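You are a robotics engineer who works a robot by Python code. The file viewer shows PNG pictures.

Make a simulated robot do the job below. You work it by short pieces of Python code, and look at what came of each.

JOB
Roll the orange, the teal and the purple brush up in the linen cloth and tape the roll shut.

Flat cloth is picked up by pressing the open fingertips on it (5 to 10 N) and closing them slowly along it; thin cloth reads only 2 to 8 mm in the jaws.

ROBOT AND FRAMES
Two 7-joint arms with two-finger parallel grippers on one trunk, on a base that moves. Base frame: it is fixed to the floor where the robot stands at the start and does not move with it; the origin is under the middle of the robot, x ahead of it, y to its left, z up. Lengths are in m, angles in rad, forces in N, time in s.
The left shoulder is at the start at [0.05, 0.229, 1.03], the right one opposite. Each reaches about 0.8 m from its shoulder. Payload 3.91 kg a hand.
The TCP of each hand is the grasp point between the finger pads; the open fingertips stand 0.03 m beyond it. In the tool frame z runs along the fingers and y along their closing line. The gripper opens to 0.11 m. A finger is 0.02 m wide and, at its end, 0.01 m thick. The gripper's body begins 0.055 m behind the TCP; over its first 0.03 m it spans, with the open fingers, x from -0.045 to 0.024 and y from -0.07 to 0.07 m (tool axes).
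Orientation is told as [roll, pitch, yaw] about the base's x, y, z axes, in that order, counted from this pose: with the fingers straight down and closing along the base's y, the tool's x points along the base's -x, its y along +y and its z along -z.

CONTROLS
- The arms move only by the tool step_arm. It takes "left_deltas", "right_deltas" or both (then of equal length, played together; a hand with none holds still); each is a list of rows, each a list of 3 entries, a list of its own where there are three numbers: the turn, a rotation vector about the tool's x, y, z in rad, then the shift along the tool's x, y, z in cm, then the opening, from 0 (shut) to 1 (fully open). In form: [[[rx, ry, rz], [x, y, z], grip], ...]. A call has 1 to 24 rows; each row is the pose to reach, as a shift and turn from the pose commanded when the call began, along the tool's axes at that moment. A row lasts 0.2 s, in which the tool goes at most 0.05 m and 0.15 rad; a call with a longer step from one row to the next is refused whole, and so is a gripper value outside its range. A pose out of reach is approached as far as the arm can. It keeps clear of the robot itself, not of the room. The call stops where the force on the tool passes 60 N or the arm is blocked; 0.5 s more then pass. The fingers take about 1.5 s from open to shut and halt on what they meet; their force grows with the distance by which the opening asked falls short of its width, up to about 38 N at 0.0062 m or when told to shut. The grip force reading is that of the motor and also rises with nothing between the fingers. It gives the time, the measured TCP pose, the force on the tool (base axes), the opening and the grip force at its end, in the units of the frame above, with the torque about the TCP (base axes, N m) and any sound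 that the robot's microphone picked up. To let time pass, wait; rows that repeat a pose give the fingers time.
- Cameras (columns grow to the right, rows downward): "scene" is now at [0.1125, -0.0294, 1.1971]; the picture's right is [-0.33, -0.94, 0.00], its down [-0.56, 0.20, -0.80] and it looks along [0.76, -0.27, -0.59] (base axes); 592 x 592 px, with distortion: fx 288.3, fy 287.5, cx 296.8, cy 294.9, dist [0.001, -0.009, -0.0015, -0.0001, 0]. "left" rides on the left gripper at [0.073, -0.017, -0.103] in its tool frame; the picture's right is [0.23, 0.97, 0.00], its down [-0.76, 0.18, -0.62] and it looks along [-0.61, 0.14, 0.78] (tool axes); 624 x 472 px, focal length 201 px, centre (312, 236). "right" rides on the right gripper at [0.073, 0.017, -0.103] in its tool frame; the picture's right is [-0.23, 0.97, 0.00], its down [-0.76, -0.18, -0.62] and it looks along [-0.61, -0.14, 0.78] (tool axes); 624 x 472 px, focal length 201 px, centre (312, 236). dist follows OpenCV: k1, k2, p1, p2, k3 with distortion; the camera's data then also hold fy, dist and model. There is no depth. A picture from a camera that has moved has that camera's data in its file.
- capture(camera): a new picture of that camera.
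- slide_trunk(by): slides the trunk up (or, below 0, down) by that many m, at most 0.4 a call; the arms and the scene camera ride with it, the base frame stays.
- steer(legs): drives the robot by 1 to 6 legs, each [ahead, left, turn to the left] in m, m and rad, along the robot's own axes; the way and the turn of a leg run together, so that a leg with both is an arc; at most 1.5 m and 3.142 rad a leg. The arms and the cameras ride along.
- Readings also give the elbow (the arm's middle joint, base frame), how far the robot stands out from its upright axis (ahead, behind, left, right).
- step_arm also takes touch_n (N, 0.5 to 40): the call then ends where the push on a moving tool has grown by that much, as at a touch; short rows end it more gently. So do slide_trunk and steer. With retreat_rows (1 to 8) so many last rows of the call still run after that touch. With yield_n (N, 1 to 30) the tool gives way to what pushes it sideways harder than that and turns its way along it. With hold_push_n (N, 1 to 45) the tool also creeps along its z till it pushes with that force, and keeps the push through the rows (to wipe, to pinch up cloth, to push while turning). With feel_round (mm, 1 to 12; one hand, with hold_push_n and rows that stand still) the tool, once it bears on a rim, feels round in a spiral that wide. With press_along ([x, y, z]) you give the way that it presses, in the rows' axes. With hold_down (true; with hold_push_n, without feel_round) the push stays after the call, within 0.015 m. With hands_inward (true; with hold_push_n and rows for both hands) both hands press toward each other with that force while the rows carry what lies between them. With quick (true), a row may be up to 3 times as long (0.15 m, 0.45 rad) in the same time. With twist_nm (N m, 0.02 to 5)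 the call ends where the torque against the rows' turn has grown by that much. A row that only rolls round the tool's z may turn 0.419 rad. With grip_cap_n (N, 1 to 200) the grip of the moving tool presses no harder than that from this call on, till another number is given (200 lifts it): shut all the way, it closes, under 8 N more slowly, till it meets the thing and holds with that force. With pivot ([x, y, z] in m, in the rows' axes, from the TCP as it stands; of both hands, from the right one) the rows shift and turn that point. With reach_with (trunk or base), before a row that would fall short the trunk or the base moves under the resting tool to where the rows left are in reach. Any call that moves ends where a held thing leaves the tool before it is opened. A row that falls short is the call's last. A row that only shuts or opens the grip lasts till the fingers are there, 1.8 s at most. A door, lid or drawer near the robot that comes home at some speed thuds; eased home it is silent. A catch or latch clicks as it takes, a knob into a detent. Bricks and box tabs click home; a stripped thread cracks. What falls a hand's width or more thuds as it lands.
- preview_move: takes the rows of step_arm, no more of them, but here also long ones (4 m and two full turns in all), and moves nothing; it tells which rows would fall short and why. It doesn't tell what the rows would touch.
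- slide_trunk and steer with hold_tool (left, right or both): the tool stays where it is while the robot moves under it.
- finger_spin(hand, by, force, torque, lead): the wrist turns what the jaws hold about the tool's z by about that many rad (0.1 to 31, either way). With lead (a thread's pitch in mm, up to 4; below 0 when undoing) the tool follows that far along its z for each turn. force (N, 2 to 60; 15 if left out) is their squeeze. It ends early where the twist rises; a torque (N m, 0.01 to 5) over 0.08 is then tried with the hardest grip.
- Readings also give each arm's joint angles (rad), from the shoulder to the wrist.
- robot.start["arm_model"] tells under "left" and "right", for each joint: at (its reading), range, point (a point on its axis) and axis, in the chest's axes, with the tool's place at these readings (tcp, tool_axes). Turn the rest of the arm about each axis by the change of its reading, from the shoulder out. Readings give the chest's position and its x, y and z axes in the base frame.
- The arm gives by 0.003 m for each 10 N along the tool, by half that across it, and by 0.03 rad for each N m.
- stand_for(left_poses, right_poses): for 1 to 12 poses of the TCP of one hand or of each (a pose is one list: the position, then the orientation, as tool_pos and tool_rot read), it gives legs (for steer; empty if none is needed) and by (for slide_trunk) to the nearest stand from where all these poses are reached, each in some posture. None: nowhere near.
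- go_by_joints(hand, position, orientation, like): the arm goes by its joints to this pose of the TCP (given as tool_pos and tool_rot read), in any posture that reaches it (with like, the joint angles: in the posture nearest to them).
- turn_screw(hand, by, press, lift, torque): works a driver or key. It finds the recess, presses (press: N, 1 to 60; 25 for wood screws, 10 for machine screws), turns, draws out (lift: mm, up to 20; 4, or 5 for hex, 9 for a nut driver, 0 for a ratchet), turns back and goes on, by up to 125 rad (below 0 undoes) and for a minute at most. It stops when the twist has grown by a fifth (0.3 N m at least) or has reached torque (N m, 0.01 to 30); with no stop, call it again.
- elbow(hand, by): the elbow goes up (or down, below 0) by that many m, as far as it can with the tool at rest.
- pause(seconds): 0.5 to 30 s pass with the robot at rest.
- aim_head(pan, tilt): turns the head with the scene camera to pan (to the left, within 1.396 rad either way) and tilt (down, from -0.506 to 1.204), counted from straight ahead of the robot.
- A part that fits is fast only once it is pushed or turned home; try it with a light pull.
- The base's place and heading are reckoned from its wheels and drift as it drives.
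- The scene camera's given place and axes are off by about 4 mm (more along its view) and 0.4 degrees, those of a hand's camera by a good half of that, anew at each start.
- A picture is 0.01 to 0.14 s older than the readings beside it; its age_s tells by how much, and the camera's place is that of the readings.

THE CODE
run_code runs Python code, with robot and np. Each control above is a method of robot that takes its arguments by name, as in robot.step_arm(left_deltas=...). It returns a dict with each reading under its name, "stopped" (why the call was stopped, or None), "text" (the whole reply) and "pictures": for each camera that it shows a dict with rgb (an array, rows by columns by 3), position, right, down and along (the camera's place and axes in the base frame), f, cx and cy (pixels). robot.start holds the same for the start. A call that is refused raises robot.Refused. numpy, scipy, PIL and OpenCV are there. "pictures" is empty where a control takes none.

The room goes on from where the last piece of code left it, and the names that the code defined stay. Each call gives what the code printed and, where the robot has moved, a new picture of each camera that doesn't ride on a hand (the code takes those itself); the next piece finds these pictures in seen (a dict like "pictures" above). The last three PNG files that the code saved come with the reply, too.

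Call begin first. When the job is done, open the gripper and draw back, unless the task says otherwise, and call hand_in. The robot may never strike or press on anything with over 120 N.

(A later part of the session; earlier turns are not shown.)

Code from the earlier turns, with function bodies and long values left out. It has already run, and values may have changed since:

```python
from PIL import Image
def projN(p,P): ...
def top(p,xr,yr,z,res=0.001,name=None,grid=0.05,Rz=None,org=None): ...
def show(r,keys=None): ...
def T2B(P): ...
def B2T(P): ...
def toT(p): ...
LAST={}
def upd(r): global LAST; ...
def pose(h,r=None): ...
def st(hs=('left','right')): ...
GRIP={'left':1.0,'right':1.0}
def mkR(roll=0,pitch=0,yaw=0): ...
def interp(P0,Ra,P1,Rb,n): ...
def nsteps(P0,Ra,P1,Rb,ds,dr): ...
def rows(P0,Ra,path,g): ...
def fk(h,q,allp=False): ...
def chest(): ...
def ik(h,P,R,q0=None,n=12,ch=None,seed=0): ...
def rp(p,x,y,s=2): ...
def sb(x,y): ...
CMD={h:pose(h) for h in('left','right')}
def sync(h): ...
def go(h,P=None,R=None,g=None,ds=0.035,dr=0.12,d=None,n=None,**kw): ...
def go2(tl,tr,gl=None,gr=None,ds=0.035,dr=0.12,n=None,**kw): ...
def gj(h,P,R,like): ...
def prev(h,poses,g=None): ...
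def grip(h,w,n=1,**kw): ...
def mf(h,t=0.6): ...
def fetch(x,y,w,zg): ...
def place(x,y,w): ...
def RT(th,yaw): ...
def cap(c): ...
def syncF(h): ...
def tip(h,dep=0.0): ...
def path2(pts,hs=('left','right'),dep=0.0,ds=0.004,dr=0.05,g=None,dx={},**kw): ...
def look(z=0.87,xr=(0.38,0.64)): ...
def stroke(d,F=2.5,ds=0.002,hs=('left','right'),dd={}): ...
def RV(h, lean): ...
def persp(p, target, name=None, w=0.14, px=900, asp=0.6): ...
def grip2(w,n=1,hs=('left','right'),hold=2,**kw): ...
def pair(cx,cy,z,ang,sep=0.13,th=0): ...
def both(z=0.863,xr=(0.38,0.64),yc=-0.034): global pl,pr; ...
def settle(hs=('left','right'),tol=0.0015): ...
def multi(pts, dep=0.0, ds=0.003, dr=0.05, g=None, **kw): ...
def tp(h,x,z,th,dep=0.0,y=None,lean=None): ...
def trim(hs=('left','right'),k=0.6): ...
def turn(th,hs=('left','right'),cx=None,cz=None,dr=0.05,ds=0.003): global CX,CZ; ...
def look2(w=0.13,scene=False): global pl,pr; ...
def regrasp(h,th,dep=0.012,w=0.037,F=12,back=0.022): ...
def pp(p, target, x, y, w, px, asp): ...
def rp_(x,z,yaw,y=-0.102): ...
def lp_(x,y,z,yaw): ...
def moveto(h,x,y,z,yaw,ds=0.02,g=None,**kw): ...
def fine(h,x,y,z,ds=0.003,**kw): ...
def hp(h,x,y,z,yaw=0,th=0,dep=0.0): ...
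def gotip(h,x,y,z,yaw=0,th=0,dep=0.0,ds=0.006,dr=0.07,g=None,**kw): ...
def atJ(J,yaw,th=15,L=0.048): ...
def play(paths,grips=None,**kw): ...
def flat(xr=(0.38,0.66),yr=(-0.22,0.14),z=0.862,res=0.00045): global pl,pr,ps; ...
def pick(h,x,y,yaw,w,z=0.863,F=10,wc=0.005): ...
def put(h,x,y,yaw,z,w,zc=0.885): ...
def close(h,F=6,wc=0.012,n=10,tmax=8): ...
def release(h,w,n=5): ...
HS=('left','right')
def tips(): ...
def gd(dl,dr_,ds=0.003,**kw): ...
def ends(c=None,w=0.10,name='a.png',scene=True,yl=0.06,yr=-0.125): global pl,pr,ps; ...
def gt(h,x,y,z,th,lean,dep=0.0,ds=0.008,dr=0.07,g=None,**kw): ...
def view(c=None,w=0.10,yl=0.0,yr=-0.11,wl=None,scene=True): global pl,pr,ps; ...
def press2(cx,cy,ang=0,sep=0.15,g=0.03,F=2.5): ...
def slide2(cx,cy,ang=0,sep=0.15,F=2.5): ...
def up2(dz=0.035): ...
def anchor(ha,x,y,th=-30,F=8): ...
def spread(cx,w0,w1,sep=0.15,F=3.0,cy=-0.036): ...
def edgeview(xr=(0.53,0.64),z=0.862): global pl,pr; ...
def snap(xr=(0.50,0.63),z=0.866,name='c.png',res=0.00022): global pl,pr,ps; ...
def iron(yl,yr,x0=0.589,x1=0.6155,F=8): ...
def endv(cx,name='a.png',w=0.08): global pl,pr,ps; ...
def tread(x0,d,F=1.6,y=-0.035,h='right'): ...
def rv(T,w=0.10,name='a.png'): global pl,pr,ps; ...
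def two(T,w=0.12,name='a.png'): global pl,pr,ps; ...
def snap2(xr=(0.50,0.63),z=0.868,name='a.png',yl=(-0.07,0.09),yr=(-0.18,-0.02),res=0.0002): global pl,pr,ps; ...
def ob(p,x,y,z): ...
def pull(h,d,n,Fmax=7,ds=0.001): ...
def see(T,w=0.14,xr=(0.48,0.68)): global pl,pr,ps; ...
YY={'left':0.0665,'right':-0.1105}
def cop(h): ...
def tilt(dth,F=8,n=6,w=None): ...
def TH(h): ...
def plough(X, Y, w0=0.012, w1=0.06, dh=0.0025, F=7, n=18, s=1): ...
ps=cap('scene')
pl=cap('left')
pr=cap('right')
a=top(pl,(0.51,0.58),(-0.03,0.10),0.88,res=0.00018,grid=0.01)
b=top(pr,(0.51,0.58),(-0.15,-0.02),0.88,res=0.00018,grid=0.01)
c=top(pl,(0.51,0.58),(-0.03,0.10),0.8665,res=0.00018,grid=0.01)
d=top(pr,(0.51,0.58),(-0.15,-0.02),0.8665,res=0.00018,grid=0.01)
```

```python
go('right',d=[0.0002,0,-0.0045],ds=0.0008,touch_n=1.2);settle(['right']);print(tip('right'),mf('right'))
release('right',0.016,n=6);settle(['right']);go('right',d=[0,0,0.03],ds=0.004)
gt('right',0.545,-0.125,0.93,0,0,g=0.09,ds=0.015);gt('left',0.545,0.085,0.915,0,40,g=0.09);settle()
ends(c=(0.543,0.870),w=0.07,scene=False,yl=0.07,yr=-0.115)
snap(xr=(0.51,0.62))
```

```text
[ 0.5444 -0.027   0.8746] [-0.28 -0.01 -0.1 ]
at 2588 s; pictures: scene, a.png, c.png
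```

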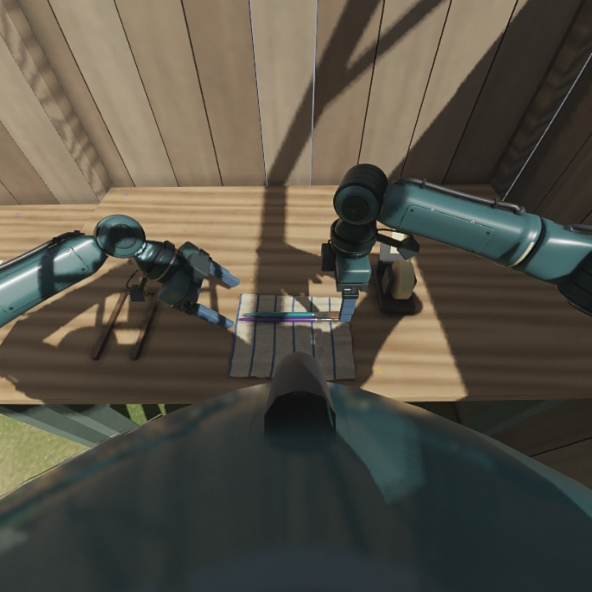

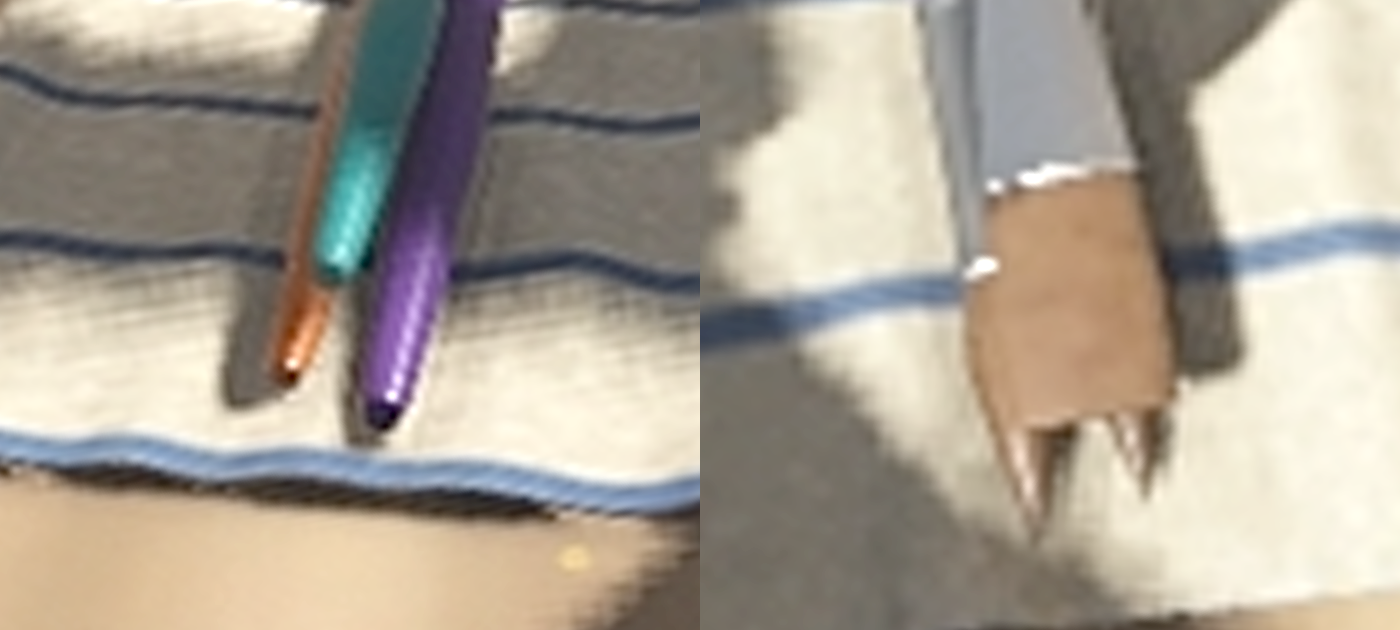

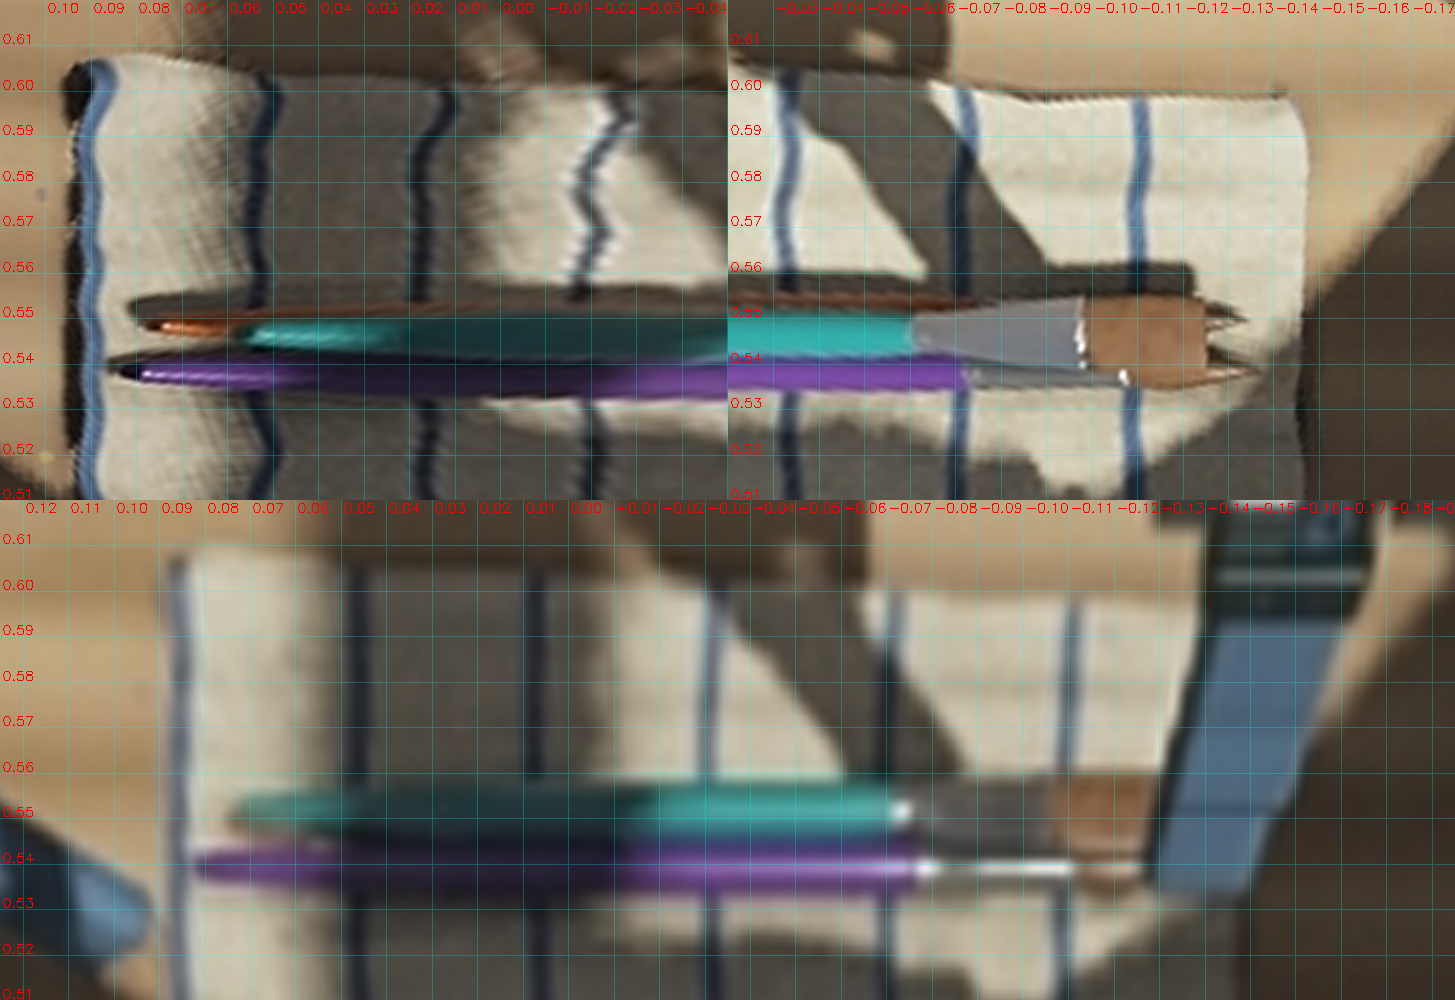

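```python
gt('left',0.545,0.11,0.93,0,20,g=0.09)
moveto('right',0.5435,-0.035,0.895,-0.7,g=0.034,ds=0.015,grip_cap_n=200);settle(['right']);trim(['right'],0.7)
fine('right',0.5435,-0.035,0.870);fine('right',0.5435,-0.035,0.8638,ds=0.0015);print(tip('right'))
grip('right',0.024,n=8);settle(['right'])
close('right',F=5,wc=0.019,n=6)
go('right',d=[0,0,0.003],ds=0.001)
go('right',d=[-0.0065,0,0],ds=0.001);settle(['right']);print(tip('right'),LAST['right_opening'])
go('right',d=[0,0,0.8638-tip('right')[2]],ds=0.0007);settle(['right']);print(tip('right'),mf('right'))
release('right',0.028);go('right',d=[0,0,0.03],ds=0.004)
gt('right',0.56,-0.125,0.93,0,0,g=0.09,ds=0.015);gt('left',0.56,0.07,0.93,0,0,g=0.09);settle()
snap(xr=(0.51,0.62))
```

```text
[ 0.543  -0.0324  0.8643]
closed right 0.0203 4.4 [-0.5 -0.3  0. ]
[ 0.5361 -0.0354  0.8661] 0.0203
[ 0.5362 -0.0351  0.8634] [ 0.04  0.32 -0.84]
at 2614 s; pictures: scene, c.png
```

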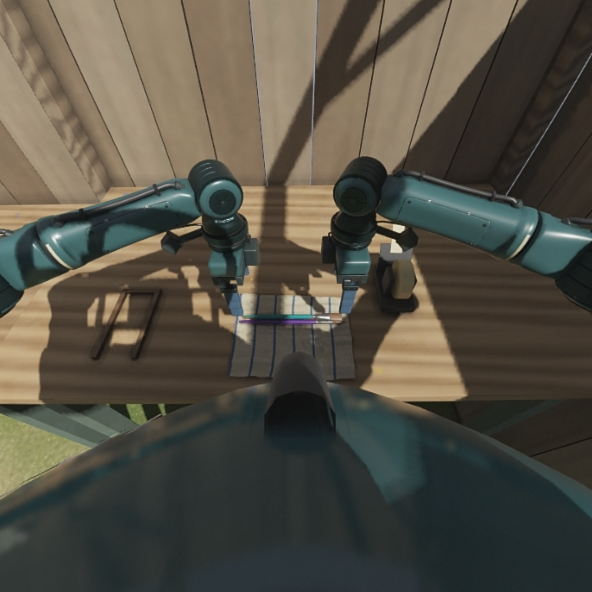

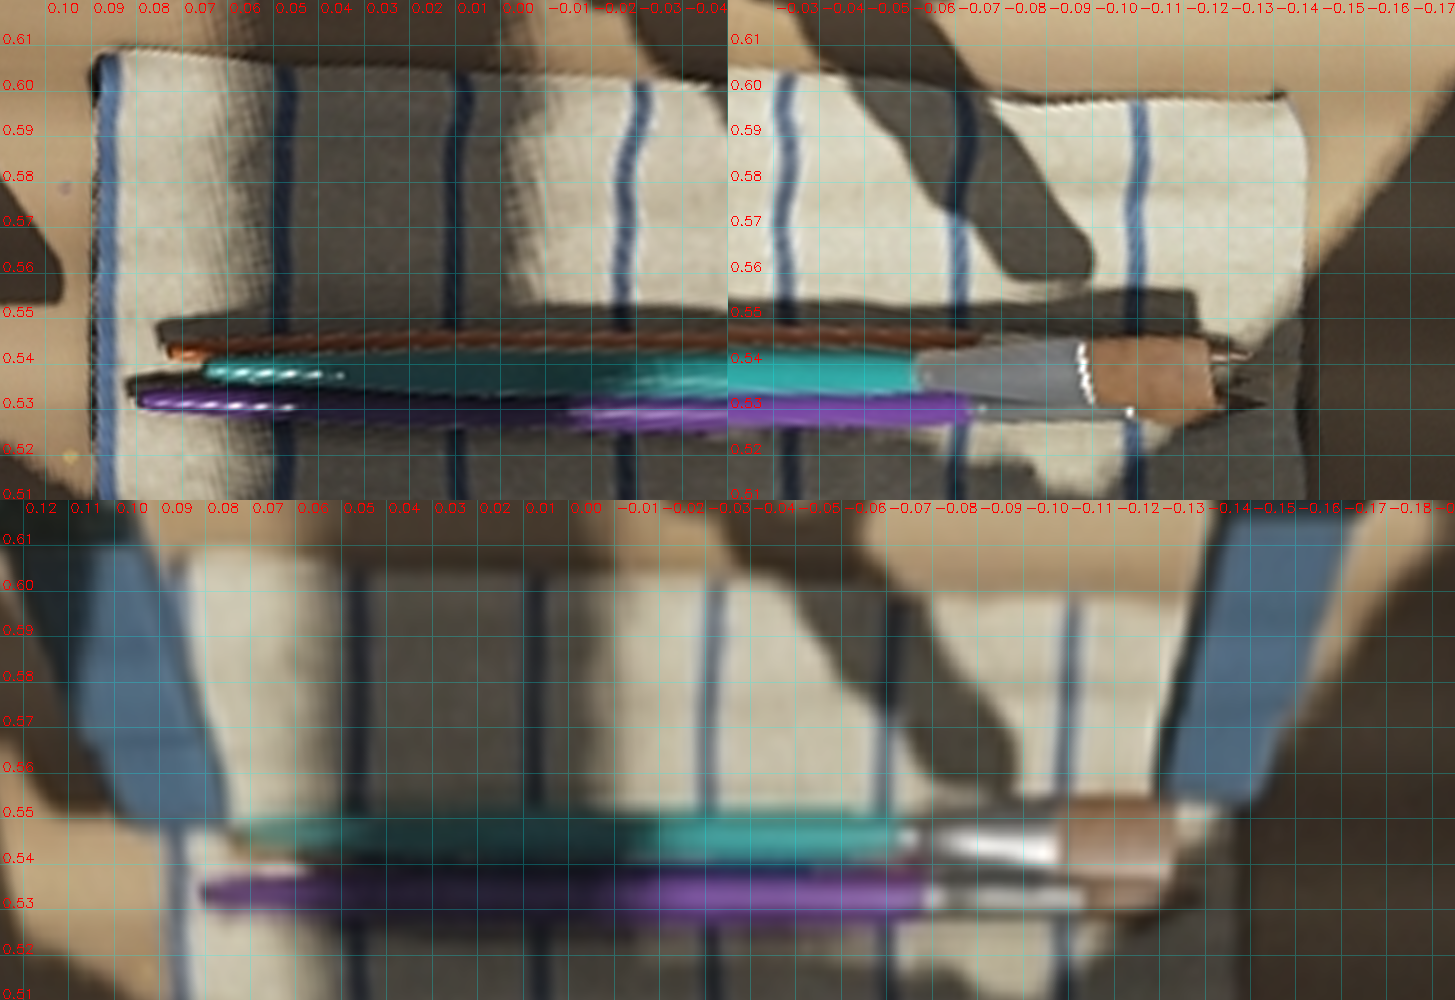

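```python
YY['left']=0.046;YY['right']=-0.102
def pinch(X,w=0.021,F=6):
    go2(tp('left',X['left'],0.895,0),tp('right',X['right'],0.895,0),gl=w/0.11,gr=w/0.11,ds=0.015,grip_cap_n=200);settle();trim(k=0.6)
    a=tips()
    gd([X['left']-a['left'][0],0,0.867-a['left'][2]],[X['right']-a['right'][0],0,0.867-a['right'][2]],ds=0.005)
    play({h:[CMD[h]]*10 for h in HS},hold_push_n=F)
    for h in HS: syncF(h)
    print(tips(),[LAST[h+'_opening'] for h in HS])
def shut(F=6):
    grip2(0.0,n=12,hold=3,hold_push_n=F,grip_cap_n=20)
    for h in HS: syncF(h)
    print(tips(),[(LAST[h+'_opening'],LAST[h+'_gripper_force']) for h in HS])
pinch({'left':0.5895,'right':0.5838})
ends(c=(0.59,0.864),w=0.07,scene=False,yl=0.05,yr=-0.105)
```

```text
{'left': array([0.5904, 0.0454, 0.8617]), 'right': array([ 0.5822, -0.1031,  0.8612])} [0.0215, 0.0209]
at 2620 s; pictures: scene, a.png
```

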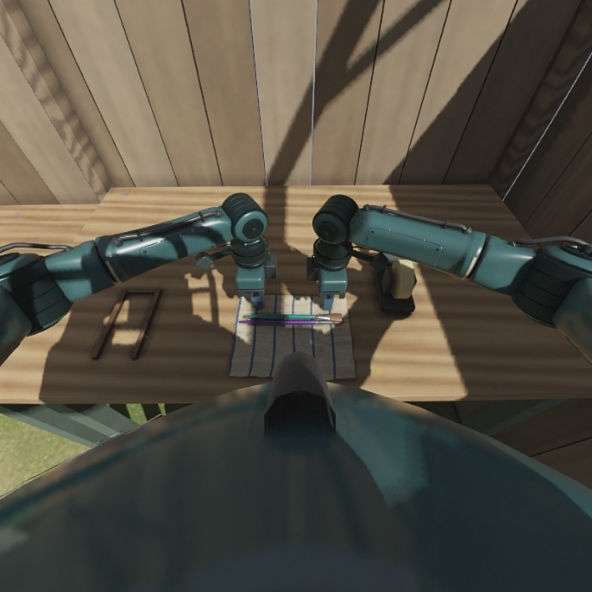

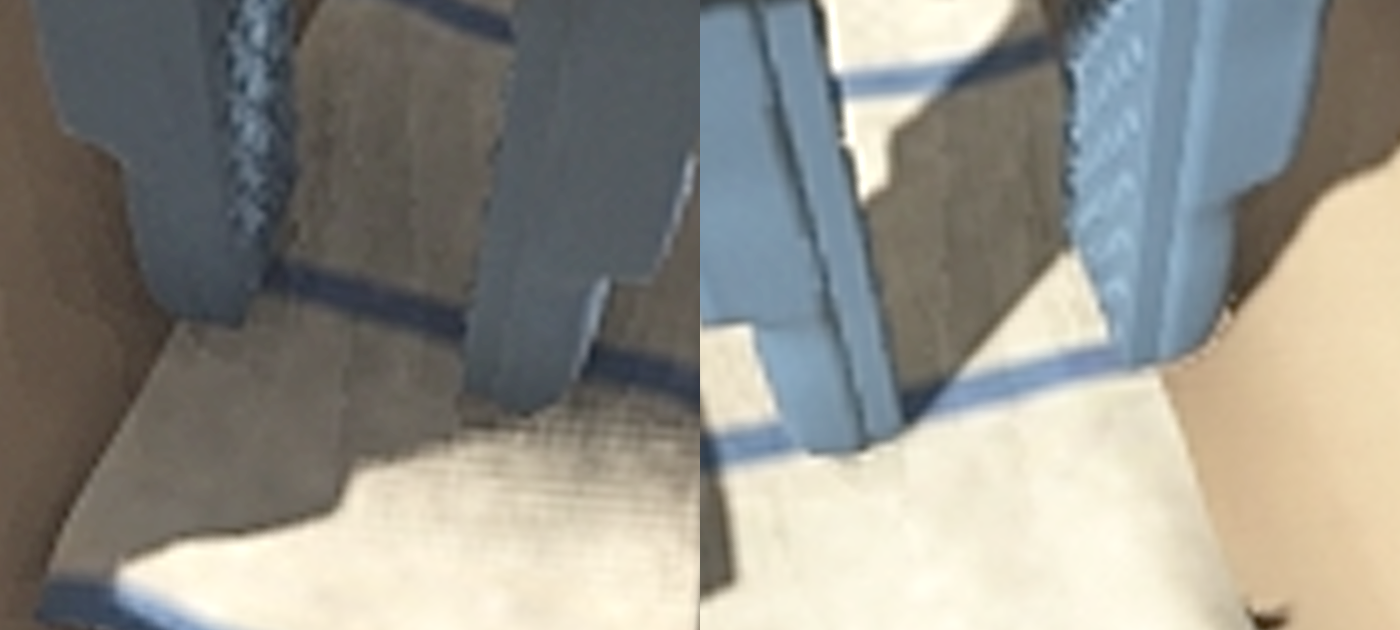

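```python
shut()
ends(c=(0.57,0.866),w=0.10,scene=False,yl=0.06,yr=-0.115)
snap(xr=(0.51,0.62))
```

```text
{'left': array([0.5906, 0.0452, 0.8617]), 'right': array([ 0.5822, -0.103 ,  0.8612])} [(0.0019, 19.7), (0.0018, 19.5)]
at 2635 s; pictures: scene, a.png, c.png
```

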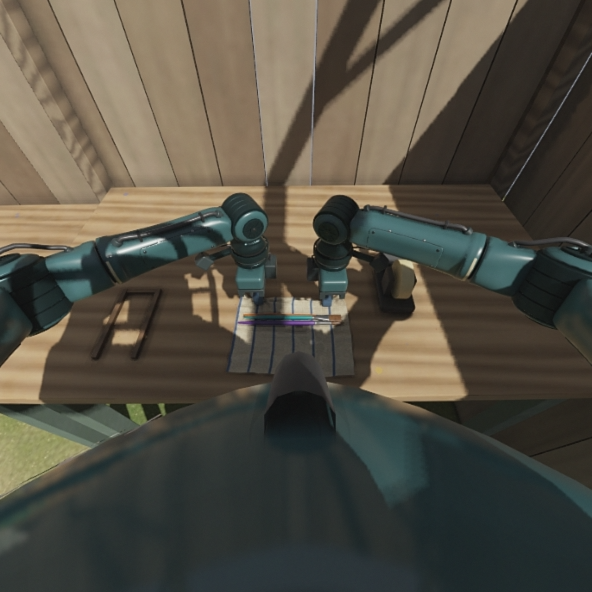

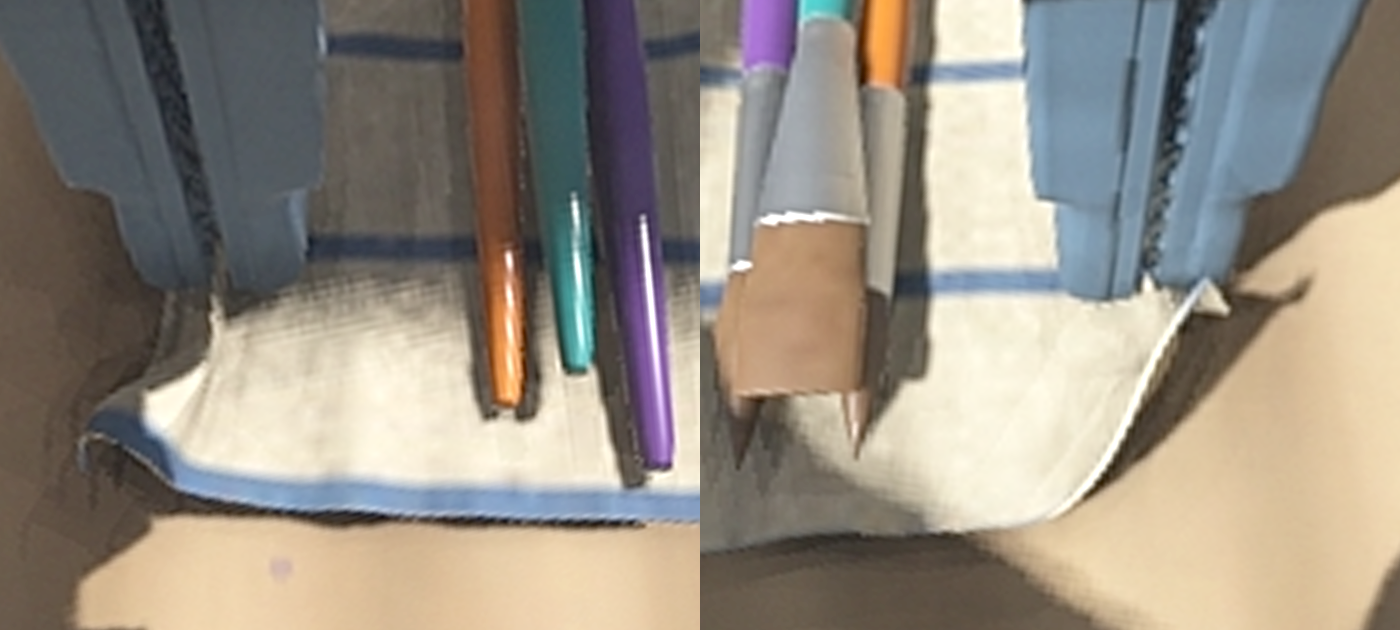

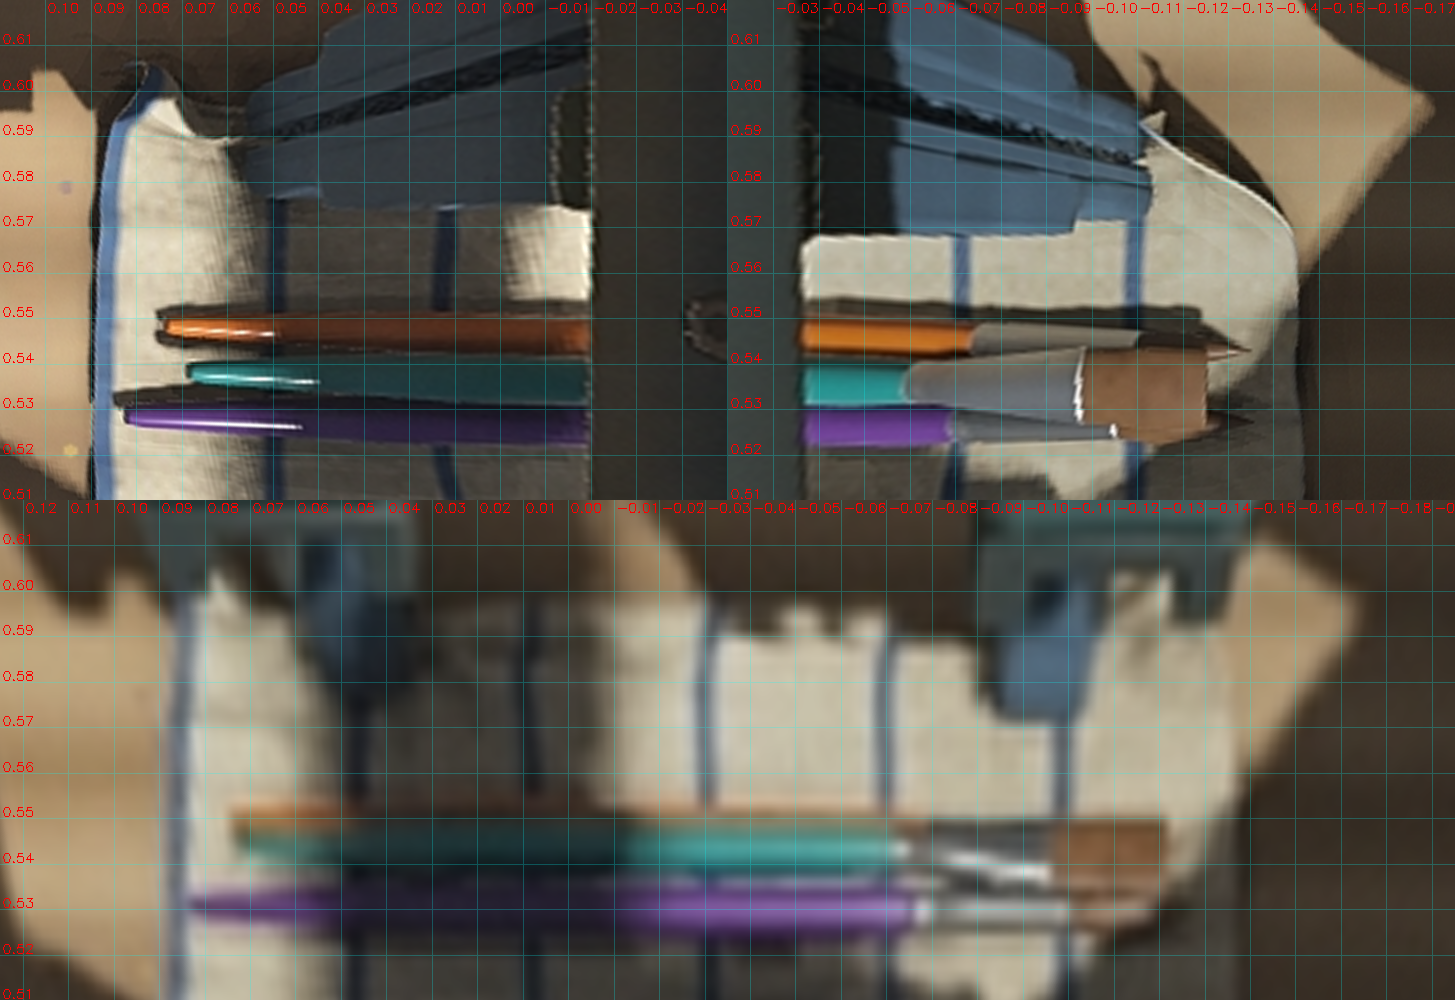

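```python
gd([0,0,0.002],[0,0,0.002],ds=0.001)
for h in HS: GRIP[h]=0.001/0.11
grip2(0.010,n=8,hold=3);settle();up2(0.04)
gt('right',0.56,-0.125,0.93,0,0,g=0.09,ds=0.015);gt('left',0.545,0.085,0.915,0,40,g=0.09);settle()
ends(c=(0.555,0.868),w=0.10,scene=False,yl=0.07,yr=-0.115)
snap(xr=(0.50,0.61))
```

```text
at 2644 s; pictures: scene, a.png, c.png
```

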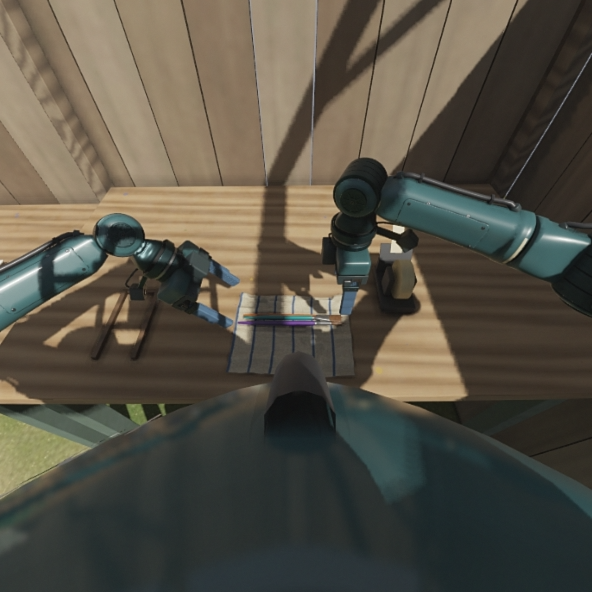

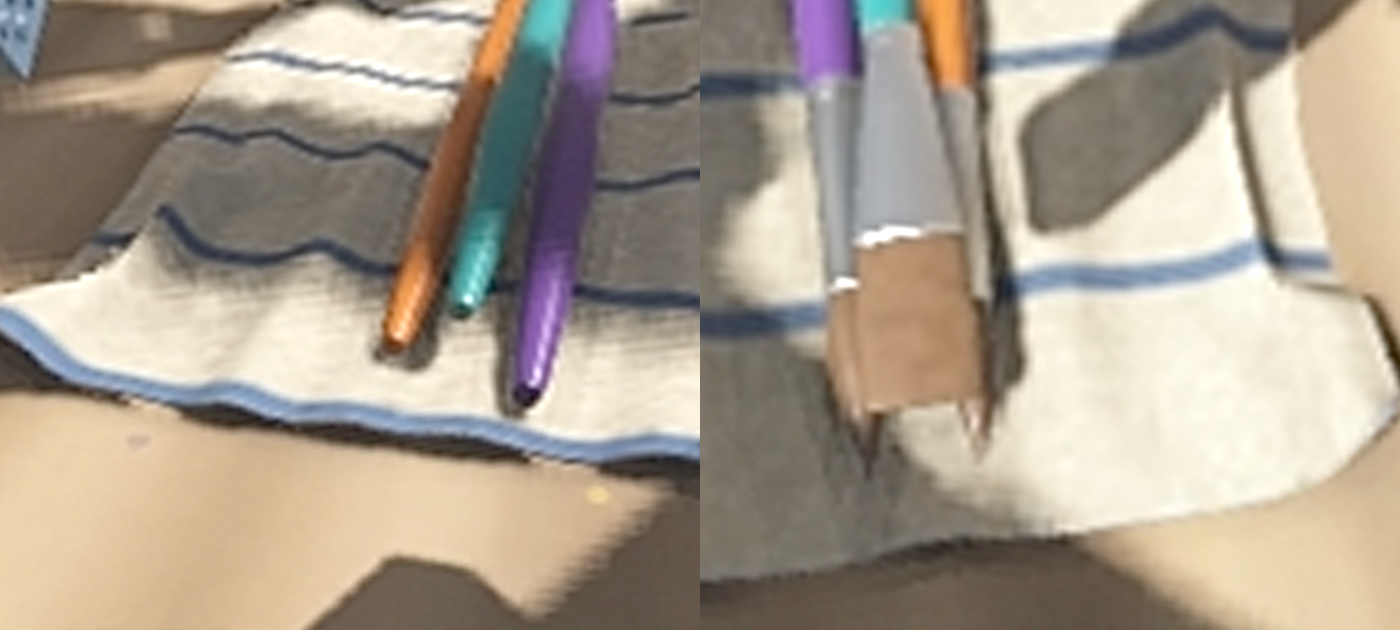

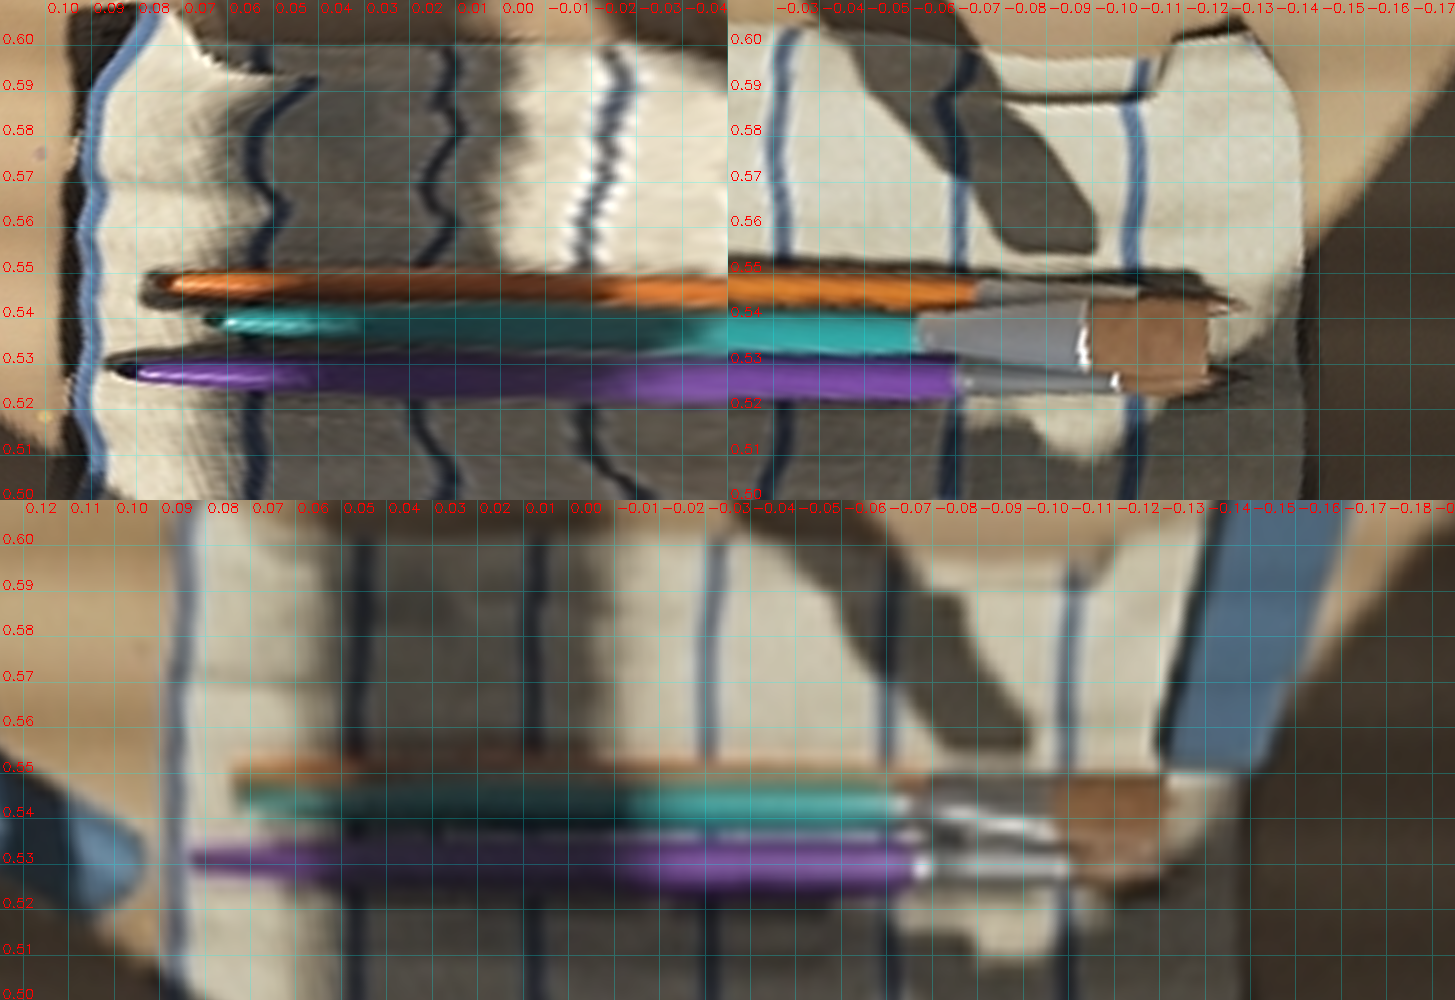

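```python
gt('right',0.55,-0.15,0.94,0,0,g=0.09,ds=0.015)
gt('left',0.528,0.05,0.92,0,0,g=0.0,ds=0.012)
def rollp(x,d,y=-0.012):
    moveto('left',x,y,0.885,0,g=0.0,ds=0.012,grip_cap_n=20);settle(['left']);trim(['left'],0.7)
    fine('left',x,y,0.876)
    play({'left':[CMD['left']]*10},hold_push_n=1.5);syncF('left');print(tip('left'))
    stroke(d,F=1.5,ds=0.0012,hs=('left',));print(tip('left'))
    go('left',d=[0,0,0.012],ds=0.003);sync('left')
rollp(0.5295,-0.014)
rollp(0.5255,-0.02)
gt('left',0.525,0.075,0.93,0,0,g=0.09,ds=0.015);gt('right',0.535,-0.125,0.93,0,0,g=0.09,ds=0.015);settle()
snap(xr=(0.49,0.60))
```

```text
[ 0.5308 -0.0098  0.872 ]
[ 0.5165 -0.0121  0.8719]
[ 0.5258 -0.0115  0.8718]
[ 0.5041 -0.0124  0.8614]
at 2670 s; pictures: scene, c.png
```

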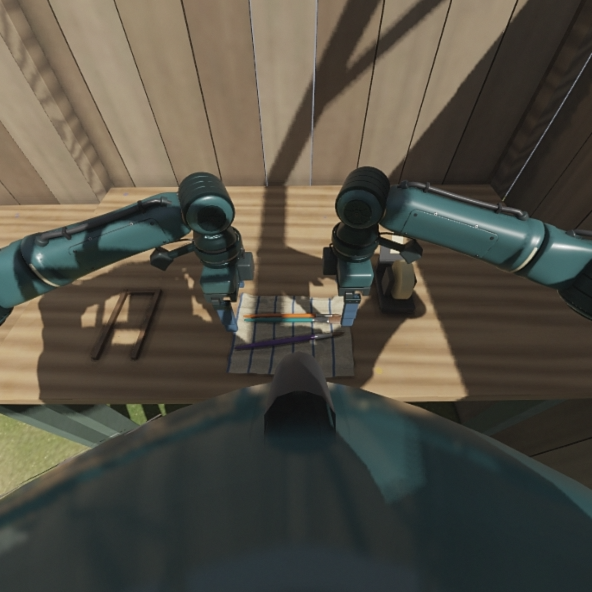

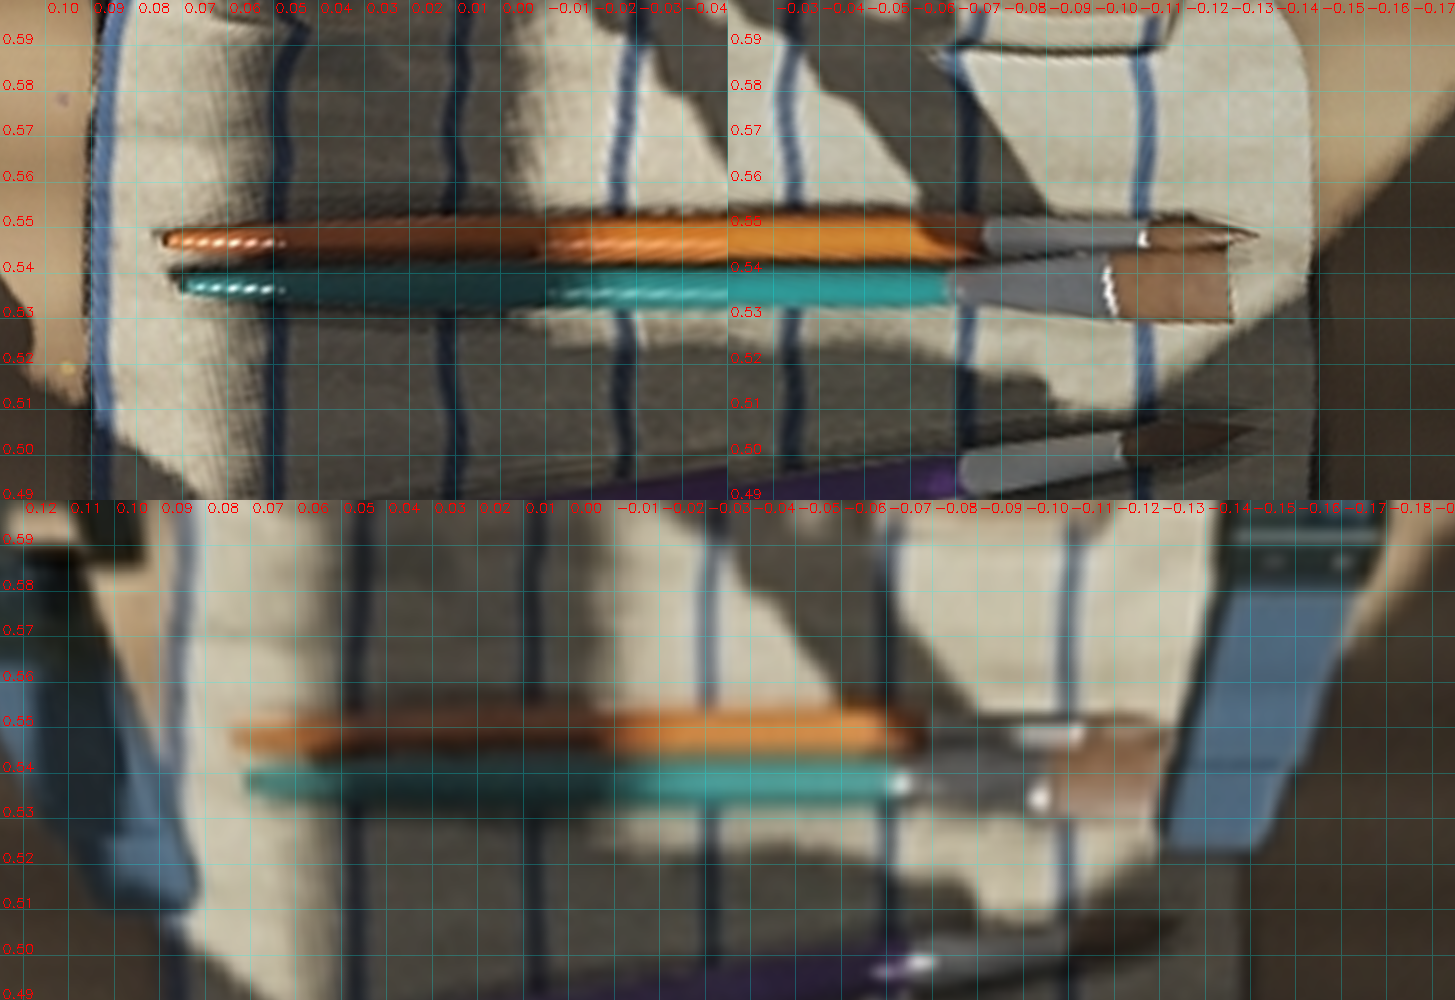

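```python
gt('left',0.495,0.075,0.93,0,0,g=0.10,ds=0.015);gt('right',0.505,-0.125,0.93,0,0,g=0.10,ds=0.015);settle()
snap(xr=(0.46,0.56),z=0.867)
```

```text
at 2673 s; pictures: scene, c.png
```

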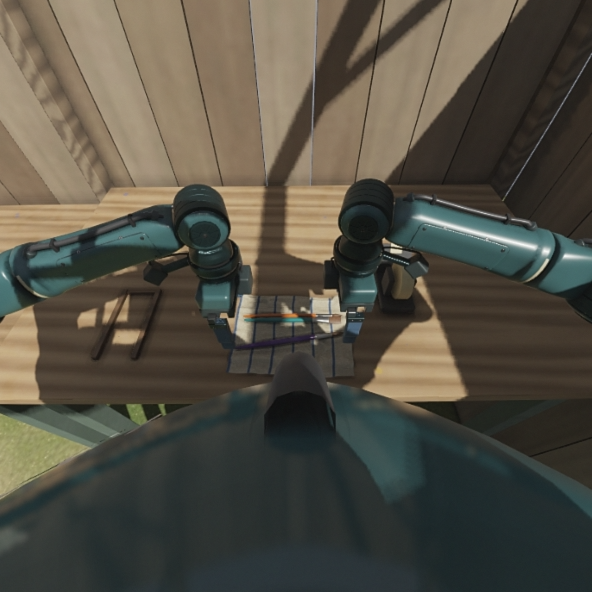

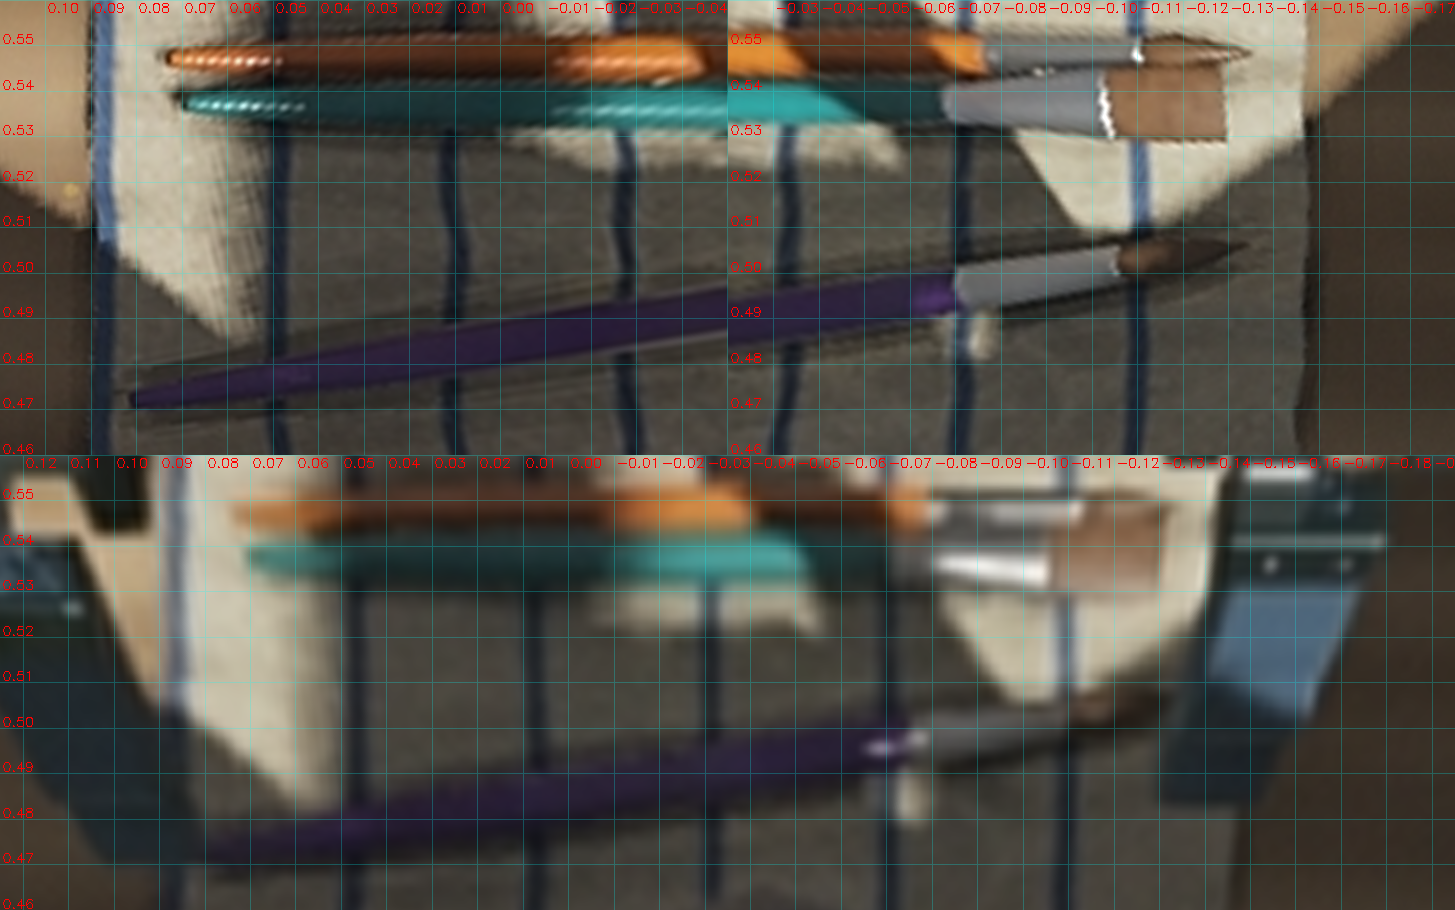

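```python
gt('left',0.54,0.11,0.93,0,10,g=0.09,ds=0.015)
pick('right',0.4895,-0.029,9,0.026,z=0.8655,F=10,wc=0.0085)
zp=tip('right')[2]
go('right',d=[0,0,0.022],ds=0.004)
moveto('right',0.5425,-0.031,0.888,0,ds=0.008);settle(['right']);trim(['right'],0.7)
fine('right',0.5425,-0.031,zp+0.0125);settle(['right']);print(tips())
pl=cap('left');pr=cap('right')
a=persp(pl,[0.543,0.06,0.872],w=0.06,px=700,asp=1);b=persp(pr,[0.543,-0.09,0.872],w=0.08,px=700,asp=1)
Image.fromarray(np.hstack([a,b])).save('a.png')
a=top(pl,(0.51,0.58),(-0.03,0.10),0.8795,res=0.00018,grid=0.01);b=top(pr,(0.51,0.58),(-0.15,-0.02),0.8795,res=0.00018,grid=0.01)
c=top(pl,(0.51,0.58),(-0.03,0.10),0.866,res=0.00018,grid=0.01);d=top(pr,(0.51,0.58),(-0.15,-0.02),0.866,res=0.00018,grid=0.01)
Image.fromarray(np.vstack([np.hstack([a,b]),np.hstack([c,d])])).save('b.png')
```

```text
at [ 0.4885 -0.0306  0.8663]
open 0.0104 15.9
{'left': array([0.5401, 0.1088, 0.9297]), 'right': array([ 0.5443, -0.0319,  0.8805])}
at 2686 s; pictures: scene, a.png, b.png
```

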